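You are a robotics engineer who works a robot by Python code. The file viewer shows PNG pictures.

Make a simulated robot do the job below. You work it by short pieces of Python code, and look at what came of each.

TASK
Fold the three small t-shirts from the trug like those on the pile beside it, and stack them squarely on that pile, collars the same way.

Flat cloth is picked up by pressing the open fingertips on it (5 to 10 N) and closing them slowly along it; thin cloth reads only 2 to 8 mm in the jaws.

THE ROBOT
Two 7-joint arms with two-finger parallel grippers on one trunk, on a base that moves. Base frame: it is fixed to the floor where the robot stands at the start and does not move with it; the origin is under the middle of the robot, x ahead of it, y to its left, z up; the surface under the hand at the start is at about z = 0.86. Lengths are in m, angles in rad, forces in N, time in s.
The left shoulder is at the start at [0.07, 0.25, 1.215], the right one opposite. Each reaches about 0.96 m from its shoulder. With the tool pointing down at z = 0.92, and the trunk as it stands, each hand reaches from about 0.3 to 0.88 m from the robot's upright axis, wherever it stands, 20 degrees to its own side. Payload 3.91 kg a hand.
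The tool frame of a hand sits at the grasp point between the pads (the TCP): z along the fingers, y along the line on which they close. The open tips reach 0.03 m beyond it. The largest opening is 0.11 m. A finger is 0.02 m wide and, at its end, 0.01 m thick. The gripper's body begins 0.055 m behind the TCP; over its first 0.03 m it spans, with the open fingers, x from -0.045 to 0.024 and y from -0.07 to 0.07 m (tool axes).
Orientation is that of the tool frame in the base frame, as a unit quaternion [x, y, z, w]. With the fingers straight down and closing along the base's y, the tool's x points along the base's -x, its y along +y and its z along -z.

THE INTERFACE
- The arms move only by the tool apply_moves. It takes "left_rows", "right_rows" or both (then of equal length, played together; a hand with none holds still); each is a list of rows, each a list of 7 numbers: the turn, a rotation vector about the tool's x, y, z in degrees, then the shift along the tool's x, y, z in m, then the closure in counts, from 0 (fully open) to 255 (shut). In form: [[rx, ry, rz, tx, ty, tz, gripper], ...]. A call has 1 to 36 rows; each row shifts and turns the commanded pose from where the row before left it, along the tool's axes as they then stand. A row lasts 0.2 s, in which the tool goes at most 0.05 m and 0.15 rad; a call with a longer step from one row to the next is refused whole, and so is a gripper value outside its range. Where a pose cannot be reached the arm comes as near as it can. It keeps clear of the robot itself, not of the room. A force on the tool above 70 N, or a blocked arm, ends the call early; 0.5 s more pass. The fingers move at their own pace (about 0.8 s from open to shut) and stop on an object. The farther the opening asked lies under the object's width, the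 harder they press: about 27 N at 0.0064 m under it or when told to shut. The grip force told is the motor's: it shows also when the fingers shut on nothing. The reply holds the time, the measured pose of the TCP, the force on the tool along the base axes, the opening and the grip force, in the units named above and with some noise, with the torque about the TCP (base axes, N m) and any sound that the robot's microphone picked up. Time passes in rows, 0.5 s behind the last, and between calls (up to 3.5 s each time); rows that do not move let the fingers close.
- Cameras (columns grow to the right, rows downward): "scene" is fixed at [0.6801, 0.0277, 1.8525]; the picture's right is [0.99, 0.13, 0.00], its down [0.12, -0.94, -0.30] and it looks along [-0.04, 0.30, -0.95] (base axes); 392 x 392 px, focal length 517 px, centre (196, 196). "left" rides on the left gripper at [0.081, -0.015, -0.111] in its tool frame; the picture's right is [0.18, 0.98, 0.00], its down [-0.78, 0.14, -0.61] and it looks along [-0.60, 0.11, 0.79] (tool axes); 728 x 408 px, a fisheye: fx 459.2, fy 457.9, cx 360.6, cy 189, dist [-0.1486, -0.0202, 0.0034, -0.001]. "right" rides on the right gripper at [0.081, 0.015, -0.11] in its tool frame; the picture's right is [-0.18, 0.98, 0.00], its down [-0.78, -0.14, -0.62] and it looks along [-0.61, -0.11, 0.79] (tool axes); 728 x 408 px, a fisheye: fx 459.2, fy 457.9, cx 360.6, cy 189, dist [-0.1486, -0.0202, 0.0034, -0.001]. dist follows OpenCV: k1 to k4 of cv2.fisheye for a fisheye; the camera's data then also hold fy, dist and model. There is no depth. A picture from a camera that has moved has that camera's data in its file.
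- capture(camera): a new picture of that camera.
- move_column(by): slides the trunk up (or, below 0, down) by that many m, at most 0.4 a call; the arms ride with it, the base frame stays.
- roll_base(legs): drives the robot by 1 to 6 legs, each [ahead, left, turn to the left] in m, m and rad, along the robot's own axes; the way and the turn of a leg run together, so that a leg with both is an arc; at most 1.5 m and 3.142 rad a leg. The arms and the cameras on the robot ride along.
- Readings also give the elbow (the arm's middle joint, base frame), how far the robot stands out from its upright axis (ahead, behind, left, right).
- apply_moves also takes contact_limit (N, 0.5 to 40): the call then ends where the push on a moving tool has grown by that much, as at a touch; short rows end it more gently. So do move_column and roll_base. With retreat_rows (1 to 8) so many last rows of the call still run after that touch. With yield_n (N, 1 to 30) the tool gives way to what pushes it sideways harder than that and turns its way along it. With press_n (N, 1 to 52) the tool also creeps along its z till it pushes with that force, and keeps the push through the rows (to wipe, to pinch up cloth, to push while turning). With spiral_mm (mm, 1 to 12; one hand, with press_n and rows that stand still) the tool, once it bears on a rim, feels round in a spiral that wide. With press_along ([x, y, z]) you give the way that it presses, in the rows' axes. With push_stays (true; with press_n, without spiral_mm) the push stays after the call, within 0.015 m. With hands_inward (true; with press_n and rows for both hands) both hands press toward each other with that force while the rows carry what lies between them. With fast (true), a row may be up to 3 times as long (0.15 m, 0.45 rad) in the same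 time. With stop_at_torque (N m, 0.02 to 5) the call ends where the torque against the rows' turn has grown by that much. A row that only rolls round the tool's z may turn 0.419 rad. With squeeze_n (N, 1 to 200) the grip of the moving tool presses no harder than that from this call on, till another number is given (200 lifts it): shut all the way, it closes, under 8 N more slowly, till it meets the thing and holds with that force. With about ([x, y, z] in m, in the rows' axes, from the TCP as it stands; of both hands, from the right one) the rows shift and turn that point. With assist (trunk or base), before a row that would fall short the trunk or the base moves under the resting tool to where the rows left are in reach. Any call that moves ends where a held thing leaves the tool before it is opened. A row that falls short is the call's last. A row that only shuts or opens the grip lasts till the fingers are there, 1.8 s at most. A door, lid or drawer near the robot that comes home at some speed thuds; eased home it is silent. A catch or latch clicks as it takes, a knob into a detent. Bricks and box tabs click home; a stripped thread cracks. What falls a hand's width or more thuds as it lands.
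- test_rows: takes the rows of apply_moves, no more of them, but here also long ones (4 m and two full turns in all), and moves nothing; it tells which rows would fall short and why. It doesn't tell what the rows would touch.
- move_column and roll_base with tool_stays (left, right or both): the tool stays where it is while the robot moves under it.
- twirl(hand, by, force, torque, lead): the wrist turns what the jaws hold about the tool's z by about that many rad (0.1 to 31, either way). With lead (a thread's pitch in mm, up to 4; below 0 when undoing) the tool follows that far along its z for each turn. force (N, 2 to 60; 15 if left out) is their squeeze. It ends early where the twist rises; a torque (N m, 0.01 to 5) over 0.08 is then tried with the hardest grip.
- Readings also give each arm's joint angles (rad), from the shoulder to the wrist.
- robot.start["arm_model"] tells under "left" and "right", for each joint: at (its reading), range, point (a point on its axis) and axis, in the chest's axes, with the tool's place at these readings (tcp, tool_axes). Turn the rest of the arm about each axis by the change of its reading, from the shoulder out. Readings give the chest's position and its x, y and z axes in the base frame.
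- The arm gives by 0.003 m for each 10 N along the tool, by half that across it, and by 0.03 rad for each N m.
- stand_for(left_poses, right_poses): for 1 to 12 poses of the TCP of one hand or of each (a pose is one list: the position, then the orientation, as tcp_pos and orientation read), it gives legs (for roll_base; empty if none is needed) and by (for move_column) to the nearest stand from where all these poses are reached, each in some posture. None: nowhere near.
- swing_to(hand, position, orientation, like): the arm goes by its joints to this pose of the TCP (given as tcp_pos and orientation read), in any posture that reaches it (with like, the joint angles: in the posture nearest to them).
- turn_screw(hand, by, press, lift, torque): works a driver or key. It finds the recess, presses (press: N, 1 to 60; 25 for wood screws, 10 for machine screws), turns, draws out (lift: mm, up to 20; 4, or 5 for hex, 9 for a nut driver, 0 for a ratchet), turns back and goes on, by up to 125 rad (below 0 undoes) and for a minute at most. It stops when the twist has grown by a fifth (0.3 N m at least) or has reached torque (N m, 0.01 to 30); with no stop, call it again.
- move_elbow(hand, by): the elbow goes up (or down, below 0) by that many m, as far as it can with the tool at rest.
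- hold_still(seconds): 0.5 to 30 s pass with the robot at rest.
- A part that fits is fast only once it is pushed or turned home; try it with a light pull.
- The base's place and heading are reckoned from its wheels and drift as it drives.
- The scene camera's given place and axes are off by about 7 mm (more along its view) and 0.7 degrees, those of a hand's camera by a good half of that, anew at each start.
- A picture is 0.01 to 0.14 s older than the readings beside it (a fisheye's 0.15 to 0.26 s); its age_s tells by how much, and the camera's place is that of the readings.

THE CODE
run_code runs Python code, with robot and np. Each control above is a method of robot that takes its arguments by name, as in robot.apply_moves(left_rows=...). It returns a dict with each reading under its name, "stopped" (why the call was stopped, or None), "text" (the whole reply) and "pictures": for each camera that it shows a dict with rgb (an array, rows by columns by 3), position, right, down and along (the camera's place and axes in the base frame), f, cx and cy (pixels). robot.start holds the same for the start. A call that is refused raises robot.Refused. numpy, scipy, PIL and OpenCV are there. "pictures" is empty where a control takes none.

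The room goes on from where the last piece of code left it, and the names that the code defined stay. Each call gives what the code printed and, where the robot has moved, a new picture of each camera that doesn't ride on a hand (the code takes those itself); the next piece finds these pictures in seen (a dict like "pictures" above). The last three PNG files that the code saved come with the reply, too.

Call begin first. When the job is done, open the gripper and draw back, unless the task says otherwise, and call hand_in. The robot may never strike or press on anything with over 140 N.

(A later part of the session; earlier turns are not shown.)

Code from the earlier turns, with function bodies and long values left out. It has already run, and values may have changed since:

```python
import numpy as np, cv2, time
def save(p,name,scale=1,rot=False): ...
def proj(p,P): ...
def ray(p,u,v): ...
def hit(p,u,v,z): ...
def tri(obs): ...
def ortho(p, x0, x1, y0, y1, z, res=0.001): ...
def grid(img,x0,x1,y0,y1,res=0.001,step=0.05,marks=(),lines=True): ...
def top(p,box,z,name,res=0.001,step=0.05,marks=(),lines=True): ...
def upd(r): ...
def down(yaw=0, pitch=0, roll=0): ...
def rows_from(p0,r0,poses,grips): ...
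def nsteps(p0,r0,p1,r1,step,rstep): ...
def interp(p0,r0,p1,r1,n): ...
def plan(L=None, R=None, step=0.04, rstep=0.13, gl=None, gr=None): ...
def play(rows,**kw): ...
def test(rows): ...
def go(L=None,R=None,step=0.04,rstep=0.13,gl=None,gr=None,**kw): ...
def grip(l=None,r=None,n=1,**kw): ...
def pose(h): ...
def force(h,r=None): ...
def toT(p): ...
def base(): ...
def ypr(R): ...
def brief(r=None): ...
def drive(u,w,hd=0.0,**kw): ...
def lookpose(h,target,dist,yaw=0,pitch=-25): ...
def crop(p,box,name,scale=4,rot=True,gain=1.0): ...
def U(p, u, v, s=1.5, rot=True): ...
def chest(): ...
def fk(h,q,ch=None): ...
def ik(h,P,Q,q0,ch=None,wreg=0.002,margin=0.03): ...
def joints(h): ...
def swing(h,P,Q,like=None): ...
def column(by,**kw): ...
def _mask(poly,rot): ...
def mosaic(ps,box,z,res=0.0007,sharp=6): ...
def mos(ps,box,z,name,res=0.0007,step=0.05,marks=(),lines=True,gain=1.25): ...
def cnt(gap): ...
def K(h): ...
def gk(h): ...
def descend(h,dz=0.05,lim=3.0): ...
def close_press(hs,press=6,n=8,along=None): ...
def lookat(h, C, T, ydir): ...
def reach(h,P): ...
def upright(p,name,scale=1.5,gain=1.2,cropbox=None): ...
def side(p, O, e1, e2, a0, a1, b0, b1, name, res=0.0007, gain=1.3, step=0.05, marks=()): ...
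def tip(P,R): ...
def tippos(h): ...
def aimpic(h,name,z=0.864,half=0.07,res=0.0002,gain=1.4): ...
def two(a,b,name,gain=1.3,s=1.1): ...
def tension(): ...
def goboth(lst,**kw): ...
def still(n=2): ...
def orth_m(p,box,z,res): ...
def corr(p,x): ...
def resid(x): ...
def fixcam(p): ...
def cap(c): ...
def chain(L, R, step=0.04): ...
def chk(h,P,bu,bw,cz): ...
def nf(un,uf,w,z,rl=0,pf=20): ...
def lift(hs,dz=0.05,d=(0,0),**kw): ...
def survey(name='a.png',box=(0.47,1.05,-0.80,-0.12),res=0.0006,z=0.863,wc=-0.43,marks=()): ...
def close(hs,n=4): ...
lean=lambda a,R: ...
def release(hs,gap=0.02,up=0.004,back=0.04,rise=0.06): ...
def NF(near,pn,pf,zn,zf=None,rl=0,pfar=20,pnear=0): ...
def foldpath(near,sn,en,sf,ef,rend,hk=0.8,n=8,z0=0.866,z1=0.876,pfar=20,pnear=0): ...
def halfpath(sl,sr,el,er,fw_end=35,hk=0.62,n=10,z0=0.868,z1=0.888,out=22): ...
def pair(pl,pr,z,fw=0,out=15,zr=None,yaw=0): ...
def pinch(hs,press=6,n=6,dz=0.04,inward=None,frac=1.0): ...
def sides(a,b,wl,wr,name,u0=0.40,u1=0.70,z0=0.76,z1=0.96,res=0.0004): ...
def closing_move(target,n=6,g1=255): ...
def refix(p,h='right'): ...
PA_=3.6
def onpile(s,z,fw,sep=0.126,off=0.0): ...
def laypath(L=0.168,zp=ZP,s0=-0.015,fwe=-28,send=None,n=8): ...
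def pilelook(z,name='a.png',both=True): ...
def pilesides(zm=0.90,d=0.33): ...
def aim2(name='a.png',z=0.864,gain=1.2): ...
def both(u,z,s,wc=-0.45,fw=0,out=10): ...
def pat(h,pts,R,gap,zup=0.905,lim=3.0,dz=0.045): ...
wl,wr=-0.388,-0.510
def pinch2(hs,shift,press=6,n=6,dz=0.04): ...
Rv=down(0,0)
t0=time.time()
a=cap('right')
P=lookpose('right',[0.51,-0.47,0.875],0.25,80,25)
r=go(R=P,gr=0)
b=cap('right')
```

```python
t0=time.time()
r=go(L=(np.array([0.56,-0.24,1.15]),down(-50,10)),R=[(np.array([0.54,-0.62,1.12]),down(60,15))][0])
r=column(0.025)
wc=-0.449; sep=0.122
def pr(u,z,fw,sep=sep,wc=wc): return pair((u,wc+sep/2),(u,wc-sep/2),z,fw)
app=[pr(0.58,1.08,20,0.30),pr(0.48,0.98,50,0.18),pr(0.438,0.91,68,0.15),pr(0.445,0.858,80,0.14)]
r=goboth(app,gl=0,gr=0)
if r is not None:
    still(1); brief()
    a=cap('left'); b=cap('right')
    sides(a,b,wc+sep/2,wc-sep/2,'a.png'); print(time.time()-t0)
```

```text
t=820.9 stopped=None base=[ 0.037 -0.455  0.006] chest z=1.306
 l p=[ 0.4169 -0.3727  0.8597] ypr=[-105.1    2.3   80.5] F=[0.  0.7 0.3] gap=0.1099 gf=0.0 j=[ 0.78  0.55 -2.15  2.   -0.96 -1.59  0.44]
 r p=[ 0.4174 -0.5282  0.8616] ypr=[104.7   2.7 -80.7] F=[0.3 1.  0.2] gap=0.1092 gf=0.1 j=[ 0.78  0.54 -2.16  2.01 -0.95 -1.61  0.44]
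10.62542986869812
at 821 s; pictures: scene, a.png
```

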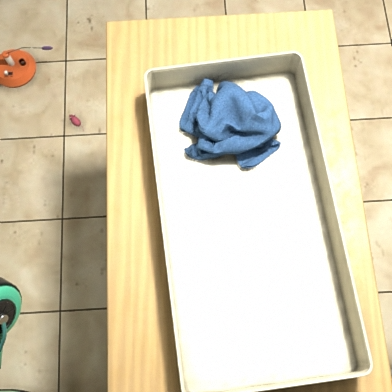

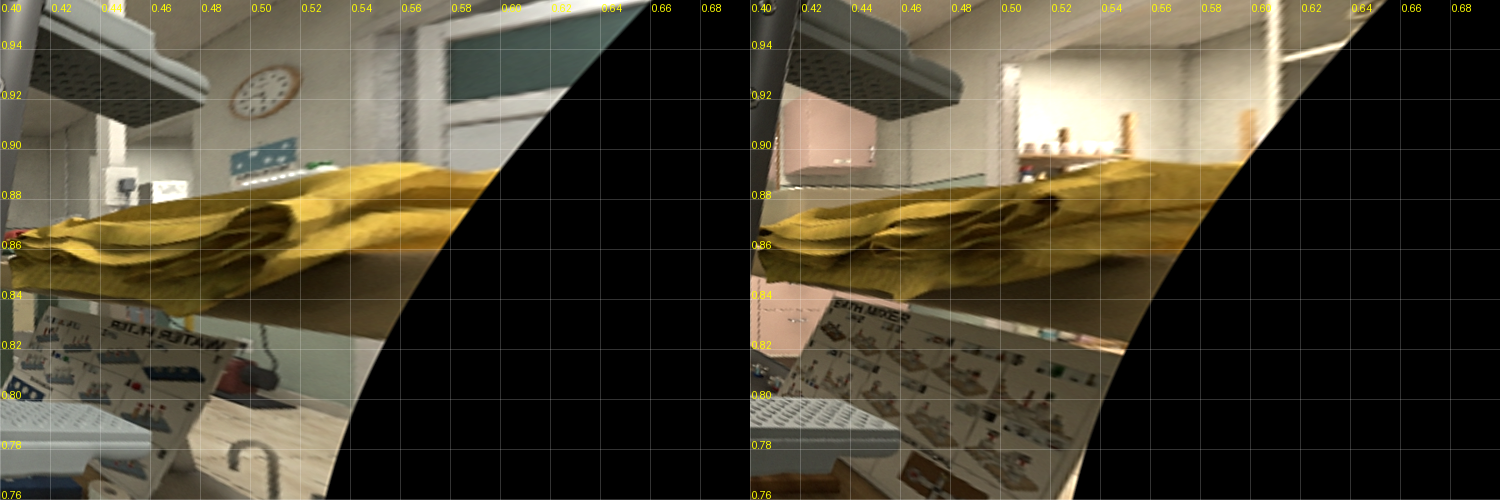

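```python
t0=time.time()
r=goboth([pr(0.506,0.858,80)],step=0.02); brief()
r=closing_move(pr(0.506,0.866,80),6,cnt(0.03))
r=grip(l=255,r=255); brief()
a=cap('left'); b=cap('right'); two(a,b,'a.png',1.1)
if min(r['left_finger_gap'],r['right_finger_gap'])>0.004:
    pth=[pr(0.68-0.174*np.cos(np.radians(15*k)),0.868+0.176*np.sin(np.radians(15*k)),80-70*k/6) for k in range(1,7)]+[pr(0.66,1.20,0)]
    r=goboth(pth,step=0.025); brief()
    a=cap('left'); b=cap('right'); two(a,b,'b.png',1.1)
print(time.time()-t0)
```

```text
t=822.3 stopped=None base=[ 0.037 -0.455  0.006] chest z=1.306
 l p=[ 0.4774 -0.3804  0.8631] ypr=[-104.5    2.7   80.2] F=[-0.1  0.   0.3] gap=0.1099 gf=0.2 j=[ 0.85  0.54 -2.09  1.94 -0.86 -1.49  0.47]
 r p=[ 0.4775 -0.5162  0.864 ] ypr=[104.8   2.3 -79.8] F=[0.2 0.5 0.1] gap=0.1092 gf=0.1 j=[ 0.86  0.52 -2.1   1.94 -0.85 -1.5   0.46]
t=826.1 stopped=None base=[ 0.037 -0.455  0.006] chest z=1.306
 l p=[ 0.4781 -0.3787  0.8728] ypr=[-105.     2.7   80.5] F=[ 0.2 -1.6  1. ] gap=0.0071 gf=16.8 j=[ 0.86  0.55 -2.09  1.96 -0.87 -1.48  0.46]
 r p=[ 0.4763 -0.5178  0.8717] ypr=[104.9   3.  -80.9] F=[ 0.2 -0.   0.3] gap=0.0077 gf=18.9 j=[ 0.87  0.53 -2.11  1.96 -0.86 -1.52  0.47]
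t=831.8 stopped=None base=[ 0.037 -0.455  0.006] chest z=1.316
 l p=[ 0.6592 -0.3818  1.2289] ypr=[-89.7  15.   -0.1] F=[-0.7  0.2 -0.1] gap=0.0072 gf=16.6 j=[ 1.68  0.52 -1.47  1.58  1.79 -1.49 -0.49]
 r p=[ 0.6606 -0.5164  1.228 ] ypr=[90.  14.8  0.2] F=[-0.5  0.1 -0.9] gap=0.0073 gf=18.8 j=[ 1.66  0.51 -1.44  1.58  1.77 -1.51 -0.48]
94.68265080451965
at 832 s; pictures: scene, a.png, b.png
```

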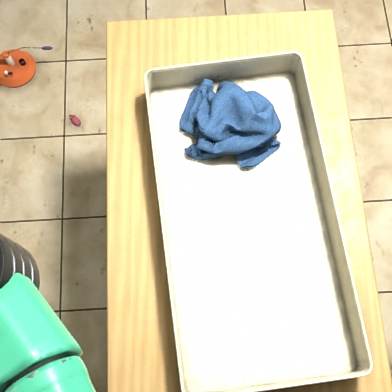

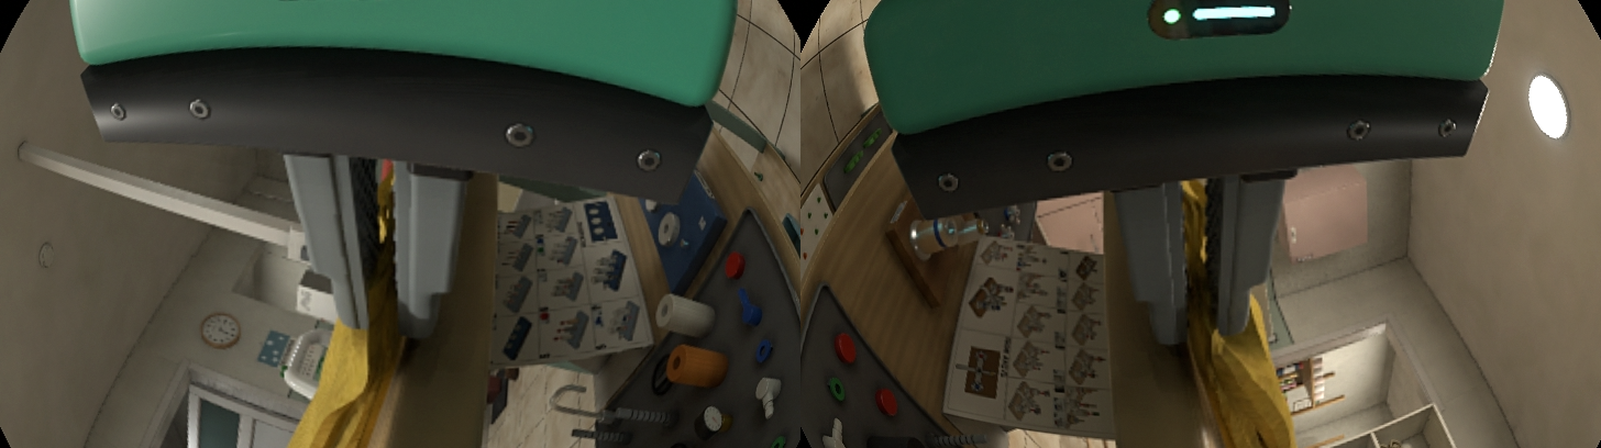

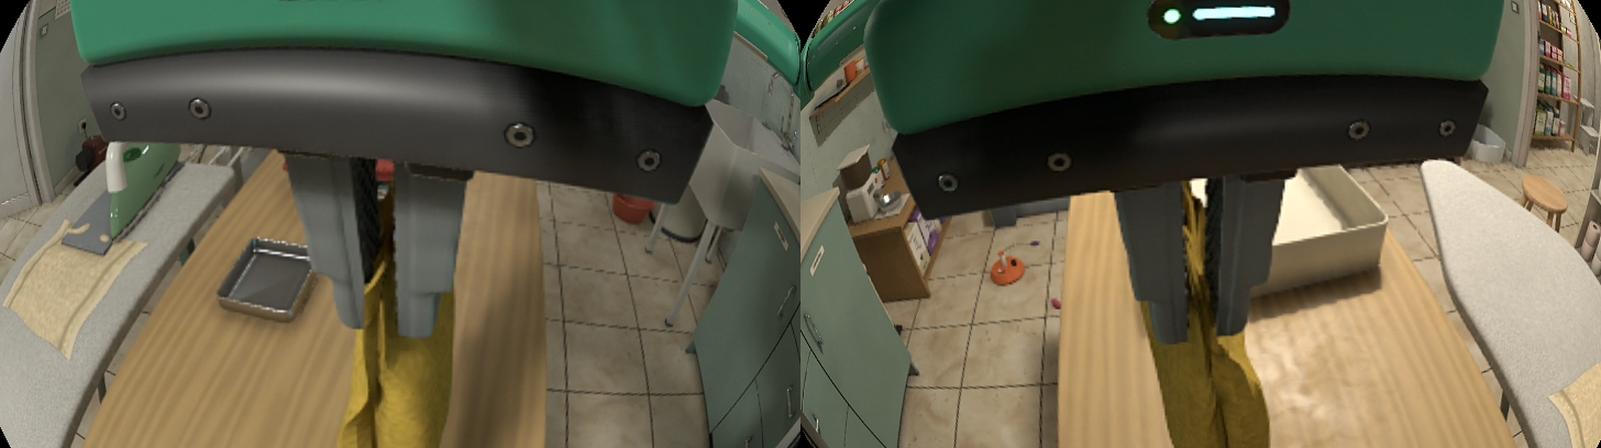

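```python
t0=time.time()
r=drive(0.183,-1.055); brief()
a=cap('left'); b=cap('right')
def pilecheck(a,b,z,name='a.png'):
    A=ortho(a,0.67,0.99,-1.21,-0.89,z,0.0004); B=ortho(b,0.67,0.99,-1.21,-0.89,z,0.0004)
    save(np.concatenate([np.asarray(grid(np.clip(x*1.3,0,255).astype(np.uint8),0.67,0.99,-1.21,-0.89,0.0004,0.02)) for x in(A,B)],1),name)
pilecheck(a,b,0.925); print(time.time()-t0)
```

```text
t=836.4 stopped=None base=[ 0.178 -1.071 -0.   ] chest z=1.314
 l p=[ 0.8008 -1.0036  1.2286] ypr=[-90.   14.8  -0.2] F=[ 0.4  0.3 -0.4] gap=0.0072 gf=17.1 j=[ 1.68  0.52 -1.47  1.58  1.79 -1.49 -0.49]
 r p=[ 0.8007 -1.1377  1.2269] ypr=[89.7 14.8  0.1] F=[0.4 0.  0.2] gap=0.0073 gf=19.1 j=[ 1.66  0.51 -1.44  1.58  1.77 -1.51 -0.48]
31.825008630752563
at 837 s; pictures: scene, a.png
```

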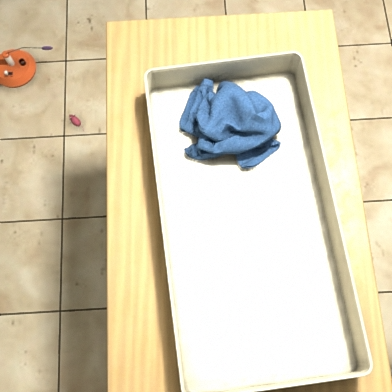

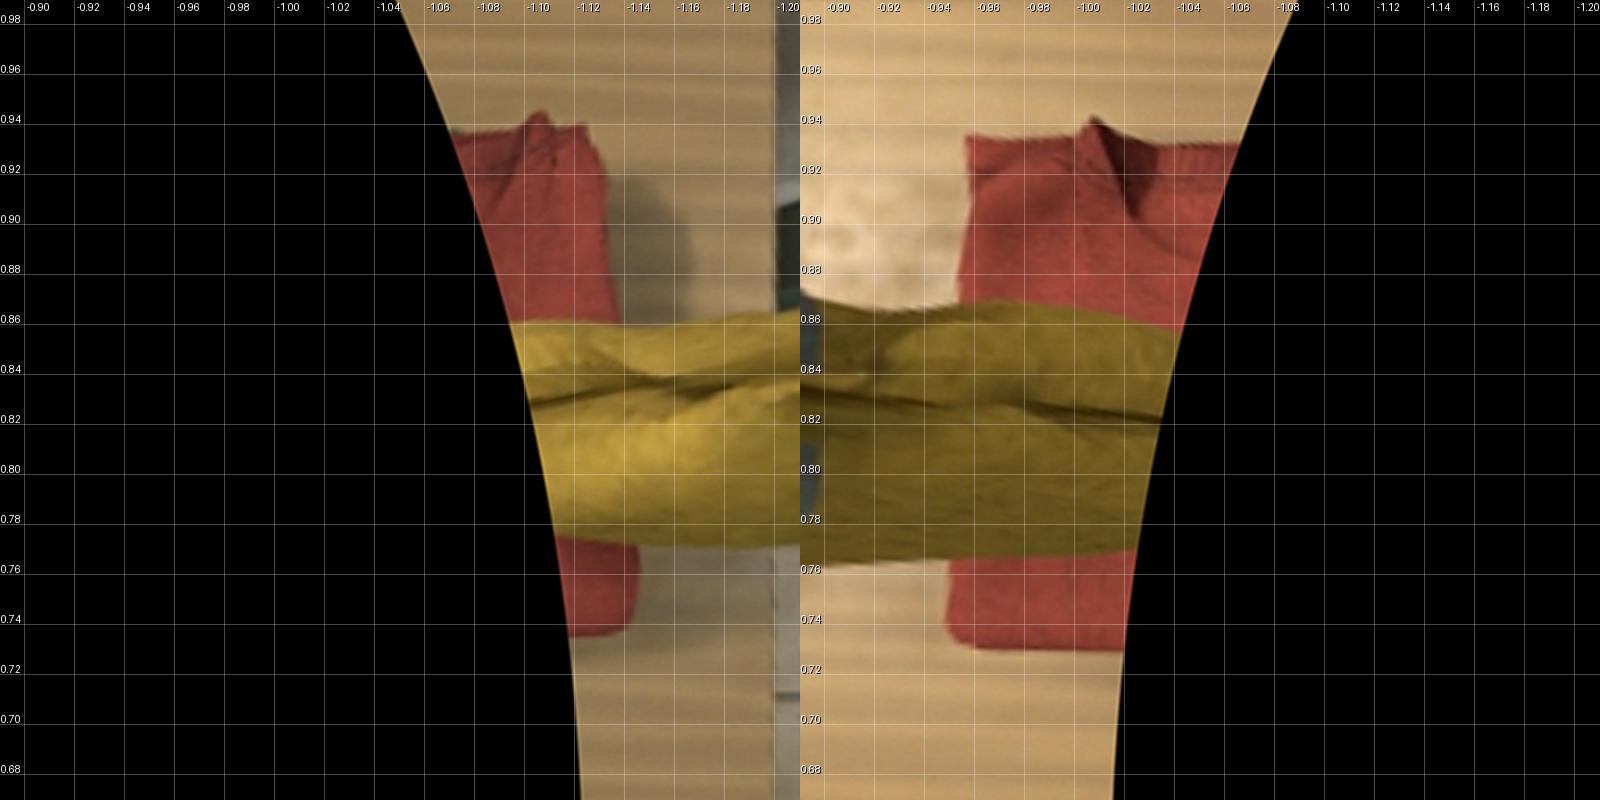

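```python
t0=time.time()
PILE=np.array([0.724,-1.049])
def onpile(s,z,fw,sep=0.122,off=0.0):
    e=np.array([np.cos(np.radians(PA_)),np.sin(np.radians(PA_))]); n=np.array([-e[1],e[0]]); c=PILE+s*e+off*n
    return pair(c+n*sep/2,c-n*sep/2,z,fw,yaw=PA_)
r=goboth([onpile(-0.010,1.24,0)],step=0.03)
r=column(-0.10); brief()
pth=laypath(L=0.174,zp=0.933,s0=-0.010,send=0.169,fwe=-27)
r=goboth(pth,step=0.015); brief()
a=cap('left'); b=cap('right'); two(a,b,'b.png',1.2); print(time.time()-t0)
```

```text
t=840.9 stopped=None base=[ 0.177 -1.071  0.002] chest z=1.209
 l p=[ 0.7076 -0.9809  1.1702] ypr=[-86.3  14.9  -0.1] F=[-0.1  0.  -0.4] gap=0.0072 gf=17.7 j=[ 1.76  0.65 -1.41  1.88  1.86 -1.53 -0.24]
 r p=[ 0.7166 -1.1174  1.1706] ypr=[93.6 14.9 -0.2] F=[-0.6  0.4  0.1] gap=0.0073 gf=19.3 j=[ 1.73  0.53 -1.39  1.79  1.85 -1.55 -0.34]
t=848.0 stopped=None base=[ 0.178 -1.071  0.002] chest z=1.210
 l p=[ 0.9035 -0.97    0.9783] ypr=[-79.8  13.4 -27.4] F=[-0.3 -0.2  0.2] gap=0.0072 gf=17.0 j=[ 1.47  0.21 -1.52  0.7   1.95 -1.75 -0.92]
 r p=[ 0.913  -1.1054  0.9769] ypr=[86.8 13.6 28. ] F=[-0.8  0.1  0.3] gap=0.0074 gf=18.4 j=[ 1.47 -0.12 -1.42  0.23  1.78 -1.87 -1.18]
128.04215621948242
at 848 s; pictures: scene, b.png
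```

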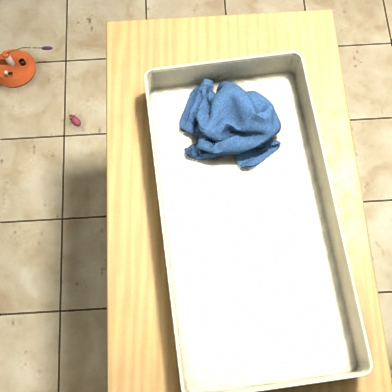

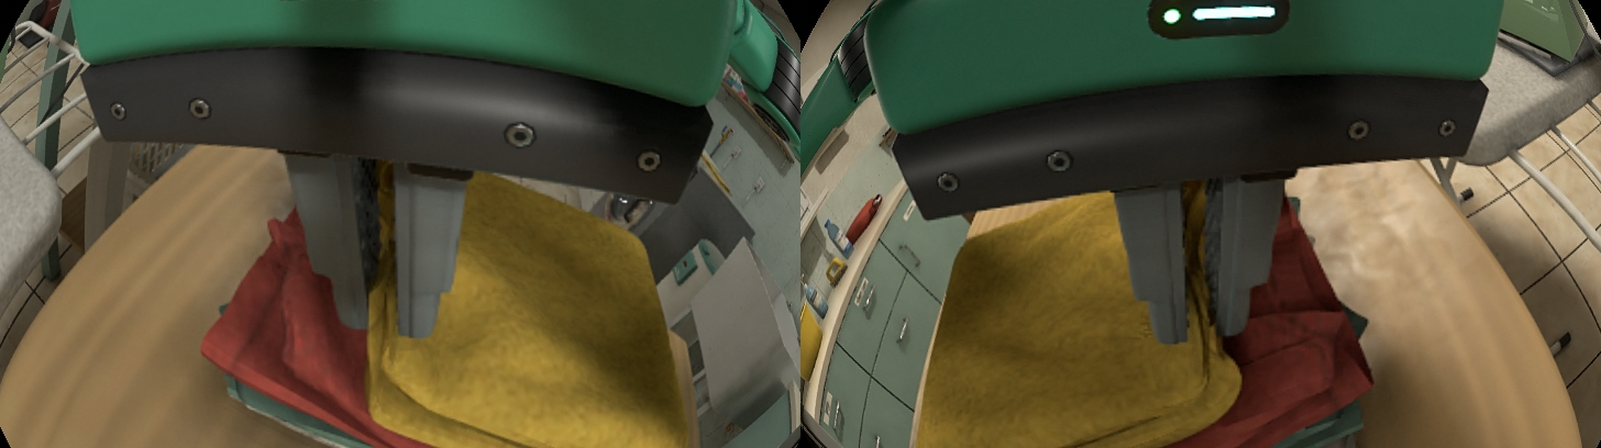

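```python
t0=time.time()
r=goboth([onpile(0.170,0.956,-26)],step=0.01)
r=grip(l=cnt(0.024),r=cnt(0.024)); brief()
r=goboth([onpile(0.198,0.963,-18),onpile(0.24,0.970,-6),onpile(0.24,1.03,0)],step=0.012,force=True); brief()
p=pilelook(0.945); a,b=pilesides(0.915,0.35); print(time.time()-t0)
```

```text
t=850.3 stopped=None base=[ 0.177 -1.071  0.002] chest z=1.210
 l p=[ 0.9021 -0.9671  0.9819] ypr=[-79.4  13.6 -27.1] F=[0.6 0.4 0.3] gap=0.0241 gf=0.1 j=[ 1.47  0.22 -1.51  0.73  1.95 -1.74 -0.91]
 r p=[ 0.9089 -1.1077  0.9814] ypr=[86.5 13.  27. ] F=[ 0.4 -0.1  0.7] gap=0.0242 gf=0.0 j=[ 1.46 -0.02 -1.4   0.44  1.79 -1.84 -1.06]
t=854.0 stopped=None base=[ 0.177 -1.071  0.002] chest z=1.215
 l p=[ 0.9601 -0.9668  1.0576] ypr=[-86.4  15.   -0.1] F=[ 0.2  0.8 -0.2] gap=0.0241 gf=0.2 j=[ 1.58  0.3  -1.5   0.92  1.74 -1.47 -0.9 ]
 r p=[ 0.9675 -1.1014  1.0583] ypr=[93.8 15.5  0.1] F=[-0.8 -0.1 -0.6] gap=0.0243 gf=0.0 j=[ 1.56  0.1  -1.41  0.71  1.67 -1.52 -1.04]
every row is in reach [ 0.8240377  -0.76446723  1.0129118 ] [ 0.54382444 -1.0440377   1.01367785]
71.87508583068848
at 865 s; pictures: scene, a.png, b.png, c.png
```

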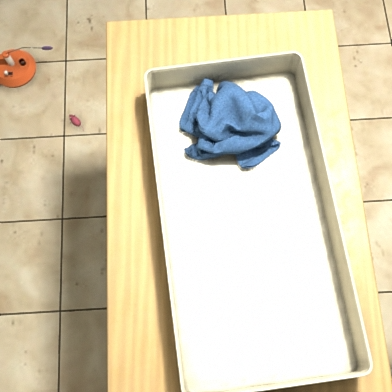

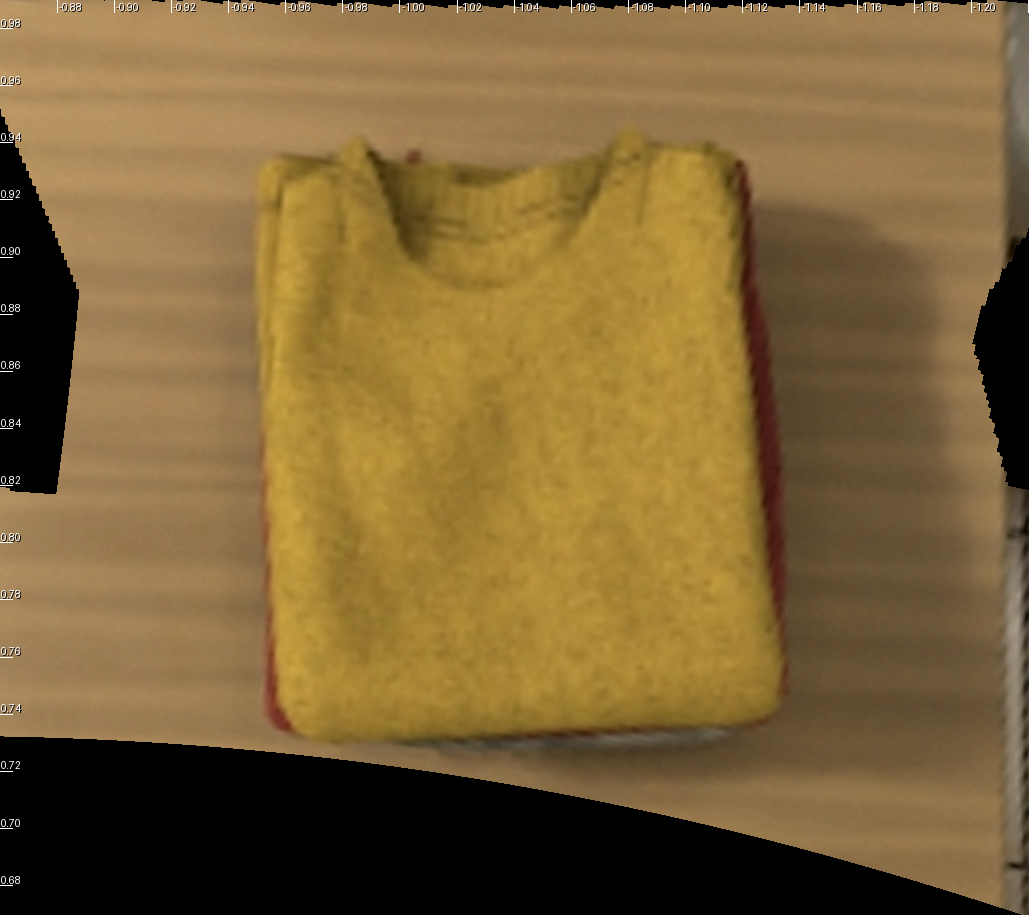

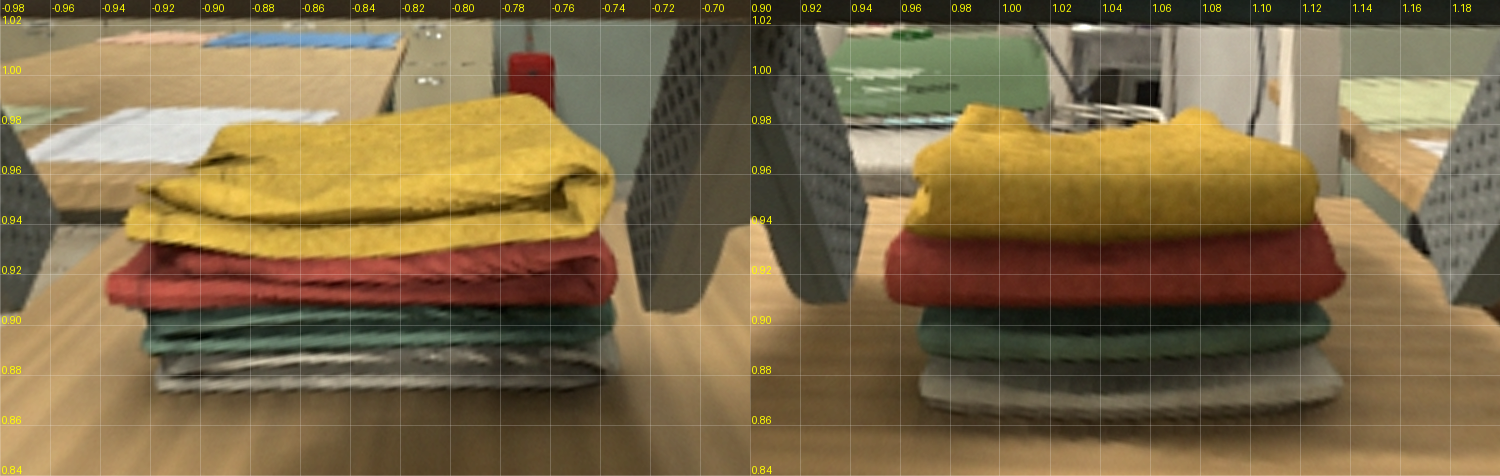

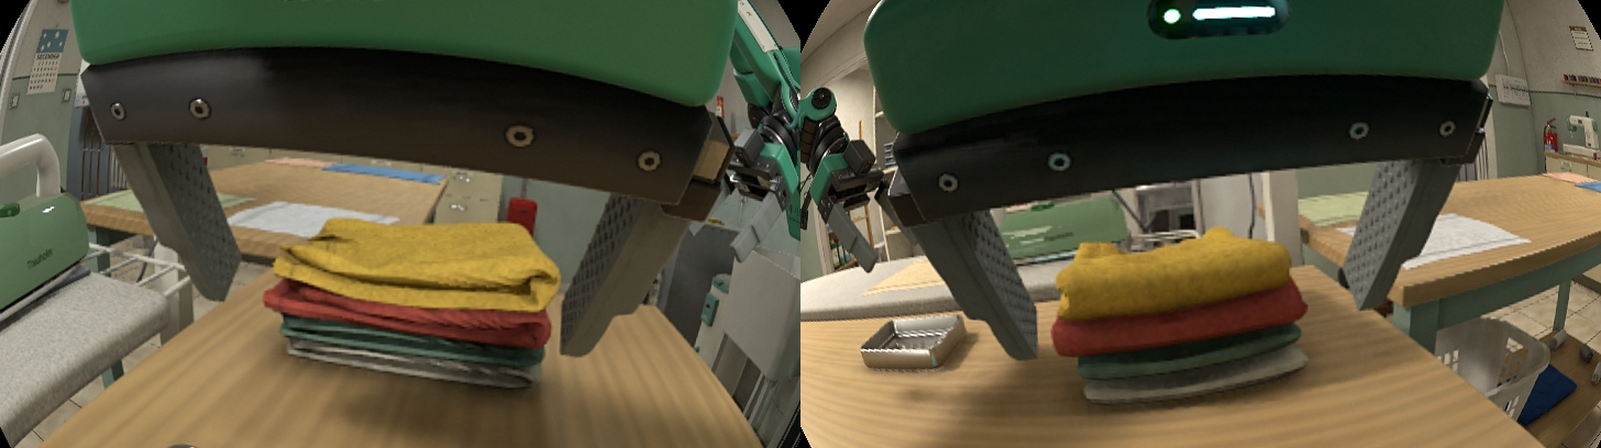

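```python
t0=time.time()
def pile_xy(s,off=0.0):
    e=np.array([np.cos(np.radians(PA_)),np.sin(np.radians(PA_))]); n=np.array([-e[1],e[0]]); return PILE+s*e+off*n
Rv=down(PA_,0)
def patpile(lst,zup,zdn):
    for s_,gap in lst:
        c=pile_xy(s_)
        go(R=tip([c[0],c[1],zup],Rv),gr=cnt(gap)); r=go(R=tip([c[0],c[1],zdn],Rv),step=0.015); print(s_,gap,np.round(force('right'),1)); go(R=tip([c[0],c[1],zup],Rv),step=0.02)
c=pile_xy(0.03); r=go(R=tip([c[0]-0.03,c[1],1.05],Rv))
patpile([(0.028,0.11),(0.028,0.035)],0.995,0.936)
r=go(R=tip([c[0]-0.03,c[1],1.08],Rv),gr=0)
a=cap('left'); A=side(a,[0,-0.948,0],[-1,0,0],[0,0,1],-0.98,-0.68,0.84,1.03,'a.png',0.0003,step=0.02,gain=1.3); print(time.time()-t0)
```

```text
0.028 0.11 [0.1 0.2 1.7]
0.028 0.035 [0.7 0.9 0.5]
50.16615676879883
at 875 s; pictures: scene, a.png
```

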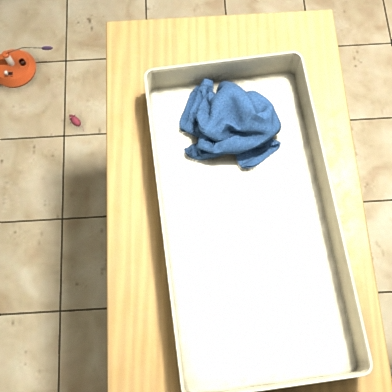

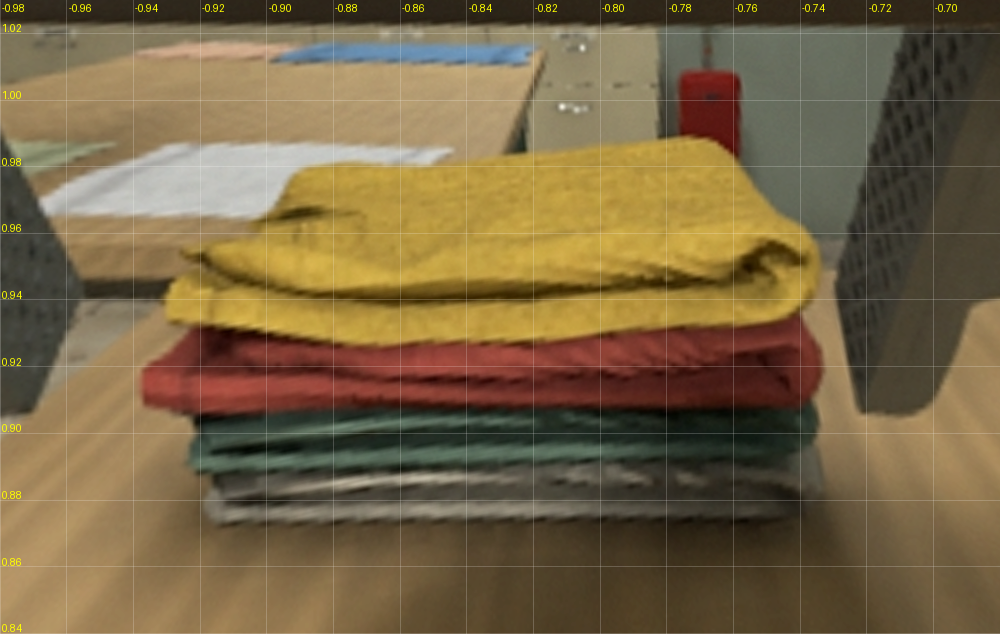

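```python
t0=time.time()
r=go(L=[(np.array([0.75,-0.75,1.14]),down(-50,15)),(np.array([0.68,-0.82,1.2]),down(0,0))],R=[(np.array([0.68,-1.15,1.16]),down(0,0)),(np.array([0.66,-1.3,1.2]),down(0,0))],step=0.048,rstep=0.145)
r=column(0.10)
r=drive(0.15,0.03); brief()
P=lookpose('left',[0.775,0.365,0.88],0.42,0,-15); print(P[0]); print(test(plan(L=P)))
r=go(L=P); still(1)
a=cap('left'); save(np.clip(a['rgb']*1.3,0,255),'b.png',1.5,True)
m=mos([a],(0.62,0.94,0.2,0.54),0.88,'a.png',0.00035,lines=False,gain=1.5); print(time.time()-t0)
```

```text
t=886.1 stopped=None base=[ 0.157  0.053 -0.03 ] chest z=1.305
 l p=[0.6668 0.2887 1.2982] ypr=[-1.6  0.   0.3] F=[0.1 0.1 0.7] gap=0.1100 gf=0.2 j=[ 1.99  0.92 -1.59  1.96  1.93 -1.77  1.06]
 r p=[ 0.6362 -0.1928  1.3019] ypr=[-1.2  0.   0.1] F=[-0.6  0.  -0.6] gap=0.1102 gf=0.0 j=[ 2.42  0.83 -2.09  2.    2.12 -1.49  1.  ]
[0.73020124 0.35484524 1.16031868]
every row is in reach
13.357961654663086
at 889 s; pictures: scene, b.png, a.png
```

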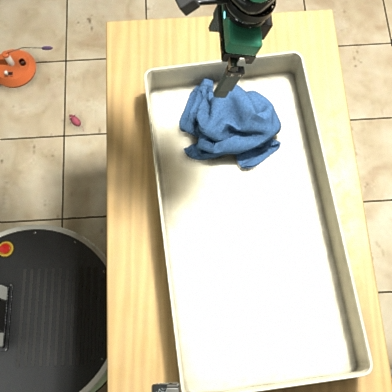

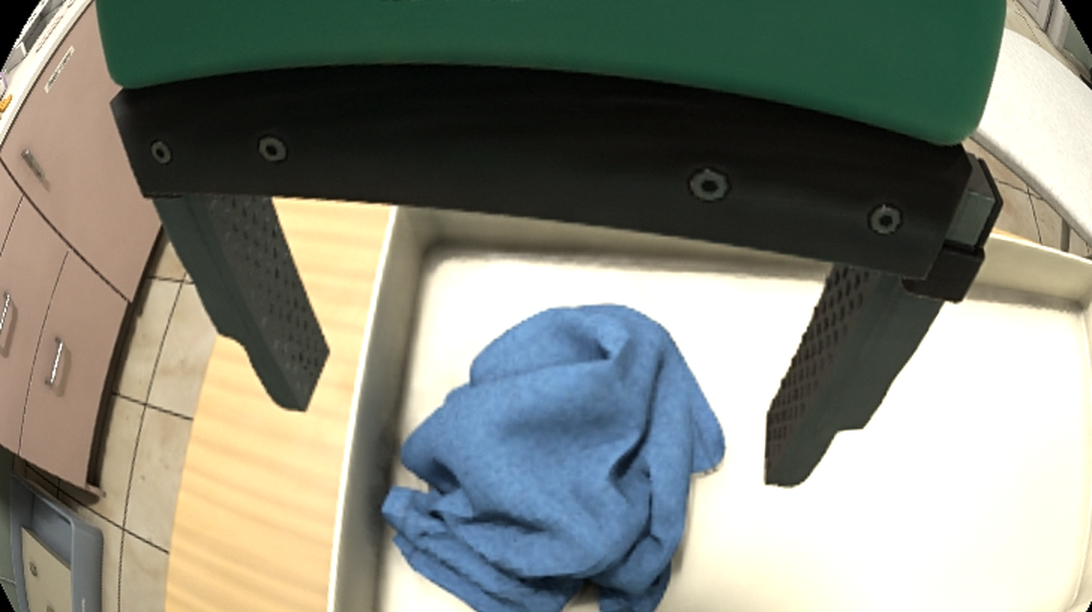

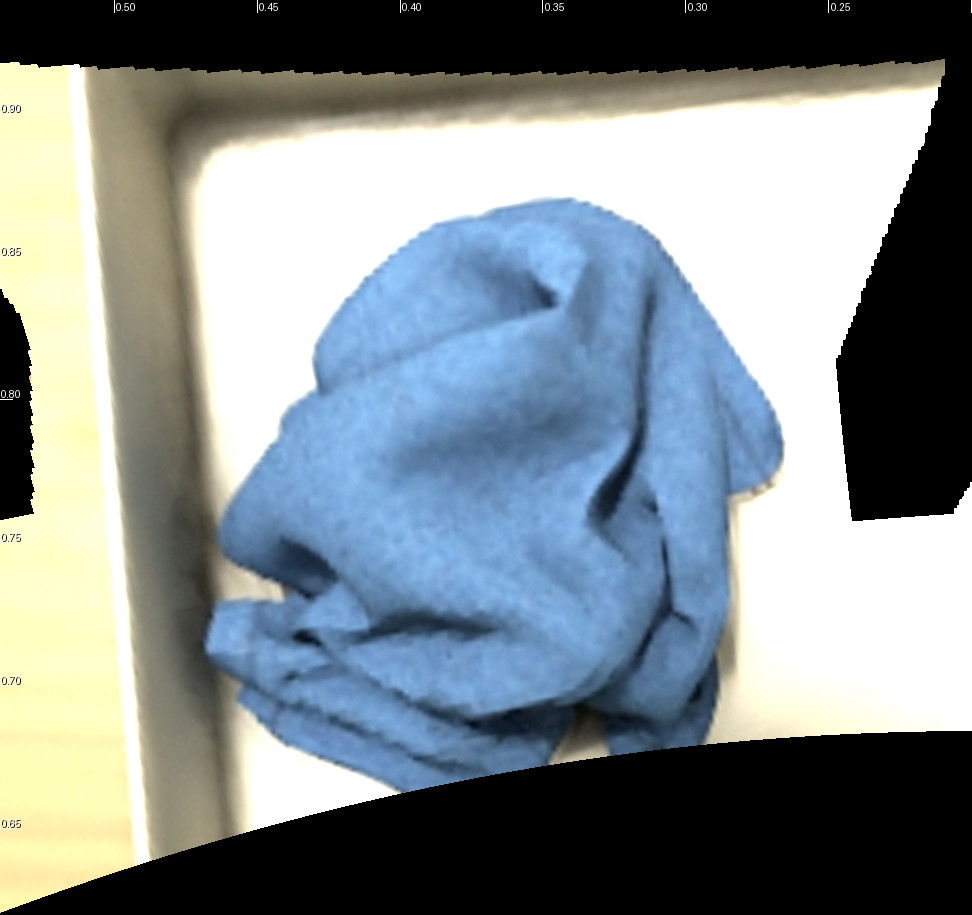

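```python
t0=time.time()
P=lookpose('left',[0.70,0.36,0.88],0.30,0,-12); r=go(L=P); still(1); a=cap('left'); save(np.clip(a['rgb']*1.3,0,255),'a.png',1.6,True)
P=lookpose('left',[0.76,0.30,0.88],0.30,75,5); t=test(plan(L=P)); print(t,P[0])
if 'every' in t:
    r=go(L=P); still(1); b=cap('left'); save(np.clip(b['rgb']*1.3,0,255),'b.png',1.6,True)
m=mos([a],(0.62,0.82,0.22,0.50),0.878,'c.png',0.00025,lines=False,gain=1.4,step=0.02)
```

```text
every row is in reach [0.74404205 0.22897786 1.02763151]
at 893 s; pictures: scene, a.png, b.png, c.png
```

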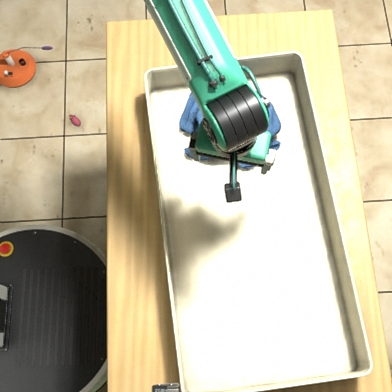

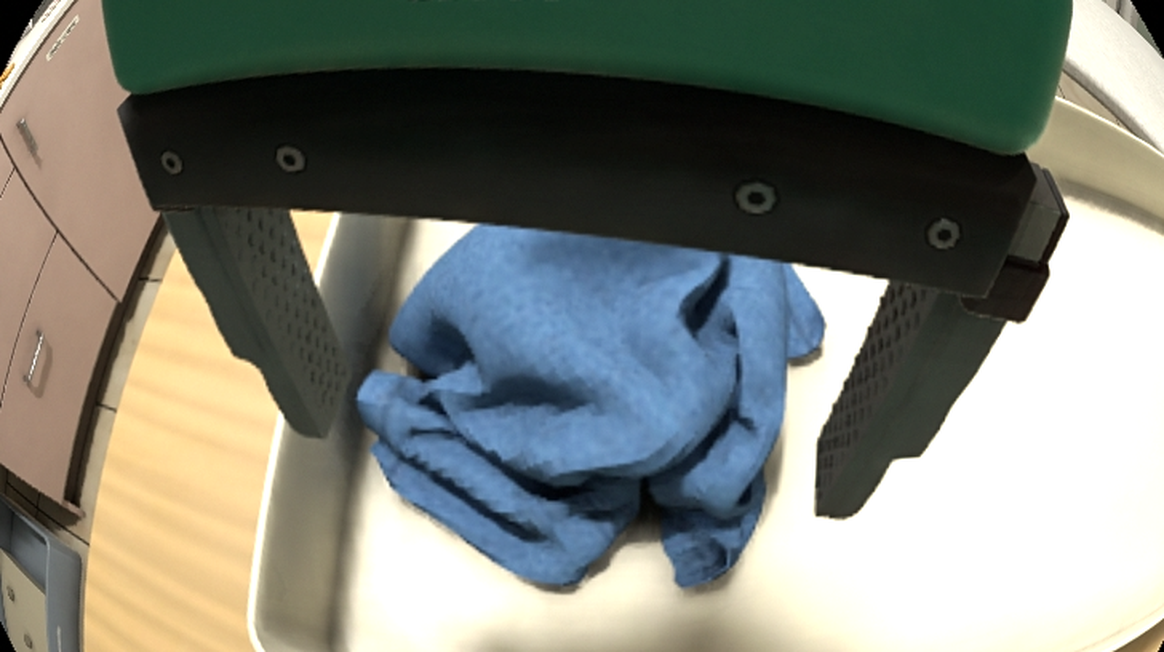

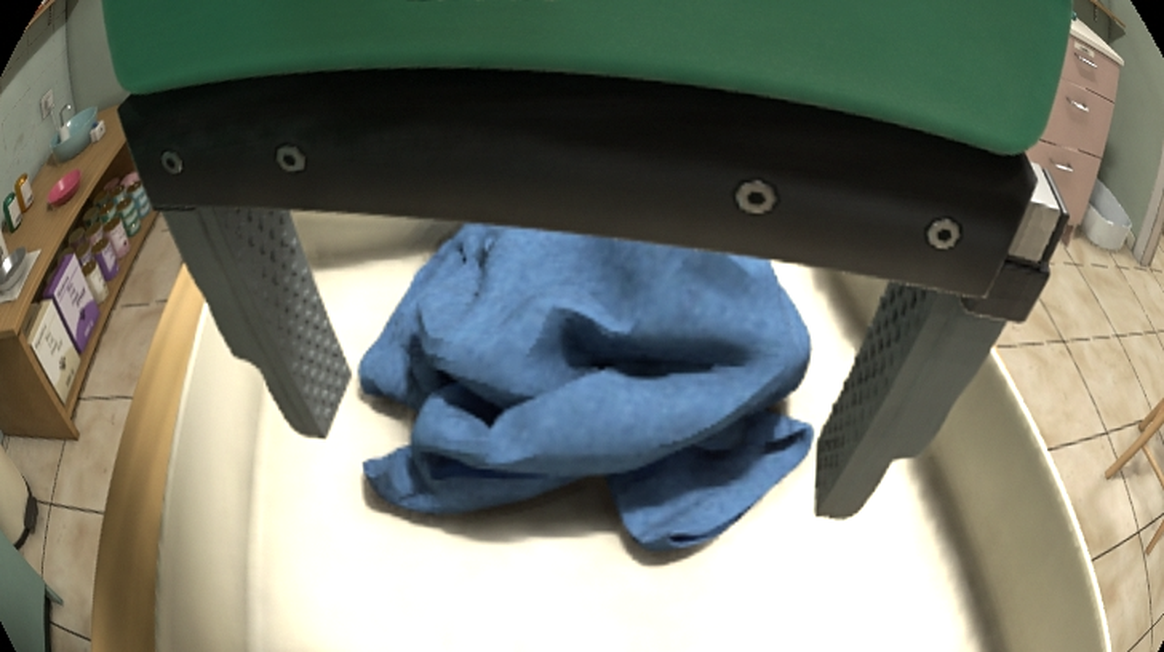

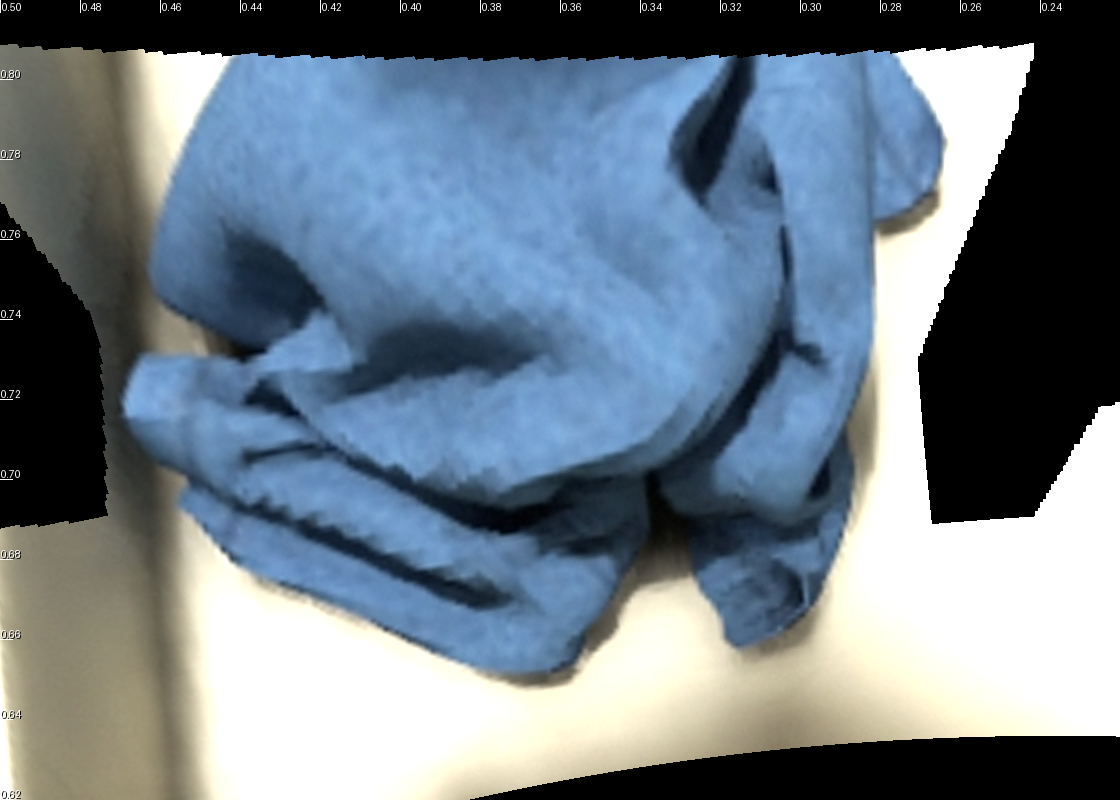

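```python
Rb=down(80,5)
W=[tip([0.77,0.26,0.98],Rb),tip([0.769,0.274,0.905],Rb)]
print(test(plan(L=W)))
r=go(L=W,gl=cnt(0.04)); still(1); brief()
p,im=aimpic('left','a.png',0.868,gain=1.3)
```

```text
every row is in reach
t=894.9 stopped=None base=[ 0.157  0.052 -0.03 ] chest z=1.301
 l p=[0.7684 0.27   0.9355] ypr=[79.9  4.7  0.1] F=[0.6 1.  0.3] gap=0.0399 gf=0.0 j=[ 1.46  0.7  -1.87  1.64  1.39 -1.27  2.41]
 r p=[ 0.637  -0.1916  1.3008] ypr=[-1.2 -0.   0. ] F=[-0.3 -0.5 -0.5] gap=0.1102 gf=0.1 j=[ 2.42  0.83 -2.09  2.    2.12 -1.5   1.  ]
at 895 s; pictures: scene, a.png
```

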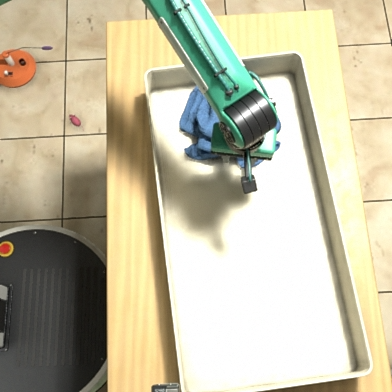

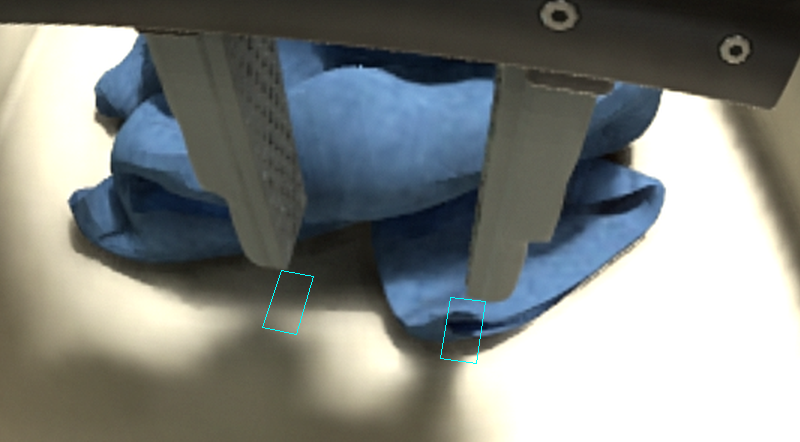

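```python
t0=time.time()
r=go(L=tip([0.773,0.281,0.895],Rb))
r=pinch(['left'],dz=0.04); brief()
r=lift(['left'],0.06,(0,-0.02),step=0.02); brief()
p,im=aimpic('left','a.png',0.868,gain=1.3)
if r['left_finger_gap']>0.0012:
    W=[(np.array([0.76,0.24,1.2]),down(40,10)),(np.array([0.74,0.16,1.52]),down(0,40))]
    print(test(plan(L=W))); r=go(L=W); brief()
print(time.time()-t0)
```

```text
touch [array([0.7726, 0.2817, 0.8677])] True
t=901.1 stopped=None base=[ 0.157  0.052 -0.03 ] chest z=1.303
 l p=[0.7723 0.2797 0.8962] ypr=[80.2  4.8  0.1] F=[ 0.1 -0.6  6.4] gap=0.0027 gf=27.2 j=[ 1.4   0.69 -1.88  1.57  1.36 -1.21  2.39]
 r p=[ 0.6366 -0.1919  1.3009] ypr=[-1.2 -0.   0. ] F=[-0.7 -0.4  0.6] gap=0.1102 gf=0.1 j=[ 2.42  0.83 -2.09  2.    2.12 -1.49  1.  ]
t=902.3 stopped=None base=[ 0.157  0.052 -0.03 ] chest z=1.303
 l p=[0.7708 0.259  0.9536] ypr=[80.2  5.   0.1] F=[ 0.3 -0.4  0.4] gap=0.0027 gf=27.0 j=[ 1.46  0.68 -1.83  1.64  1.4  -1.31  2.42]
 r p=[ 0.6368 -0.1919  1.3009] ypr=[-1.2 -0.   0. ] F=[ 0.1 -0.2 -0.1] gap=0.1102 gf=0.0 j=[ 2.42  0.83 -2.09  2.    2.12 -1.49  1.  ]
every row is in reach
t=906.9 stopped=None base=[ 0.157  0.052 -0.03 ] chest z=1.302
 l p=[0.7377 0.159  1.5222] ypr=[ 0.2 40.2  0.3] F=[-0.4 -0.  -0.1] gap=0.0028 gf=27.6 j=[ 2.26  0.56 -1.47  1.7   1.56 -1.69  1.16]
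 r p=[ 0.6368 -0.192   1.3008] ypr=[-1.2 -0.   0. ] F=[ 0.  -0.5  0.2] gap=0.1102 gf=0.1 j=[ 2.42  0.83 -2.09  2.    2.12 -1.49  1.  ]
68.74099230766296
at 907 s; pictures: scene, a.png
```

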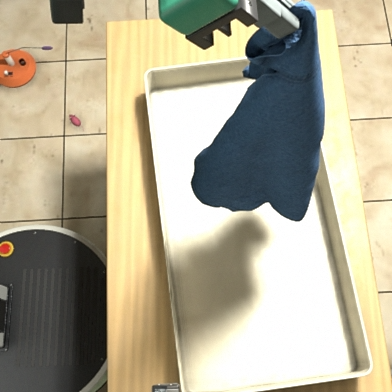

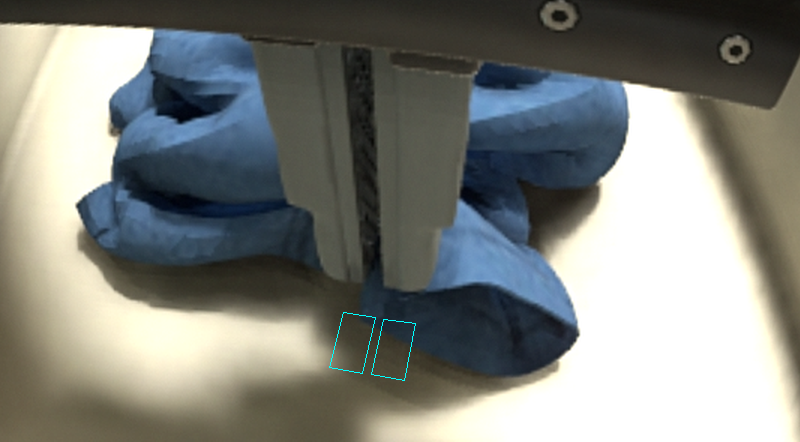

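```python
t0=time.time()
r=drive(0.16,-0.44)
P=lookat('right',[0.62,-0.88,1.27],[0.75,-0.36,1.24],[0,0,1])
Lw=(np.array([0.72,-0.36,1.52]),down(0,40))
t=test(plan(L=Lw,R=P)); print(t)
r=go(L=Lw,R=P); still(2); brief()
a=cap('right'); upright(a,'b.png',1.8,1.8)
side(a,[0,-0.36,0],[1,0,0],[0,0,1],0.5,1.0,0.86,1.56,'a.png',gain=2.0); print(time.time()-t0)
```

```text
every row is in reach
t=919.0 stopped=None base=[ 0.169 -0.45   0.011] chest z=1.304
 l p=[ 0.7205 -0.36    1.5197] ypr=[ 0.1 39.8  0.4] F=[ 0.4 -0.5 -0.8] gap=0.0028 gf=27.1 j=[ 2.28  0.5  -1.44  1.72  1.6  -1.7   1.23]
 r p=[ 0.6706 -0.7504  1.2541] ypr=[15.  -0.6 88.7] F=[ 1.   0.3 -0.1] gap=0.1102 gf=0.0 j=[ 0.82  1.19 -0.74  1.73  2.86 -1.42  0.17]
47.49671006202698
at 919 s; pictures: scene, b.png, a.png
```

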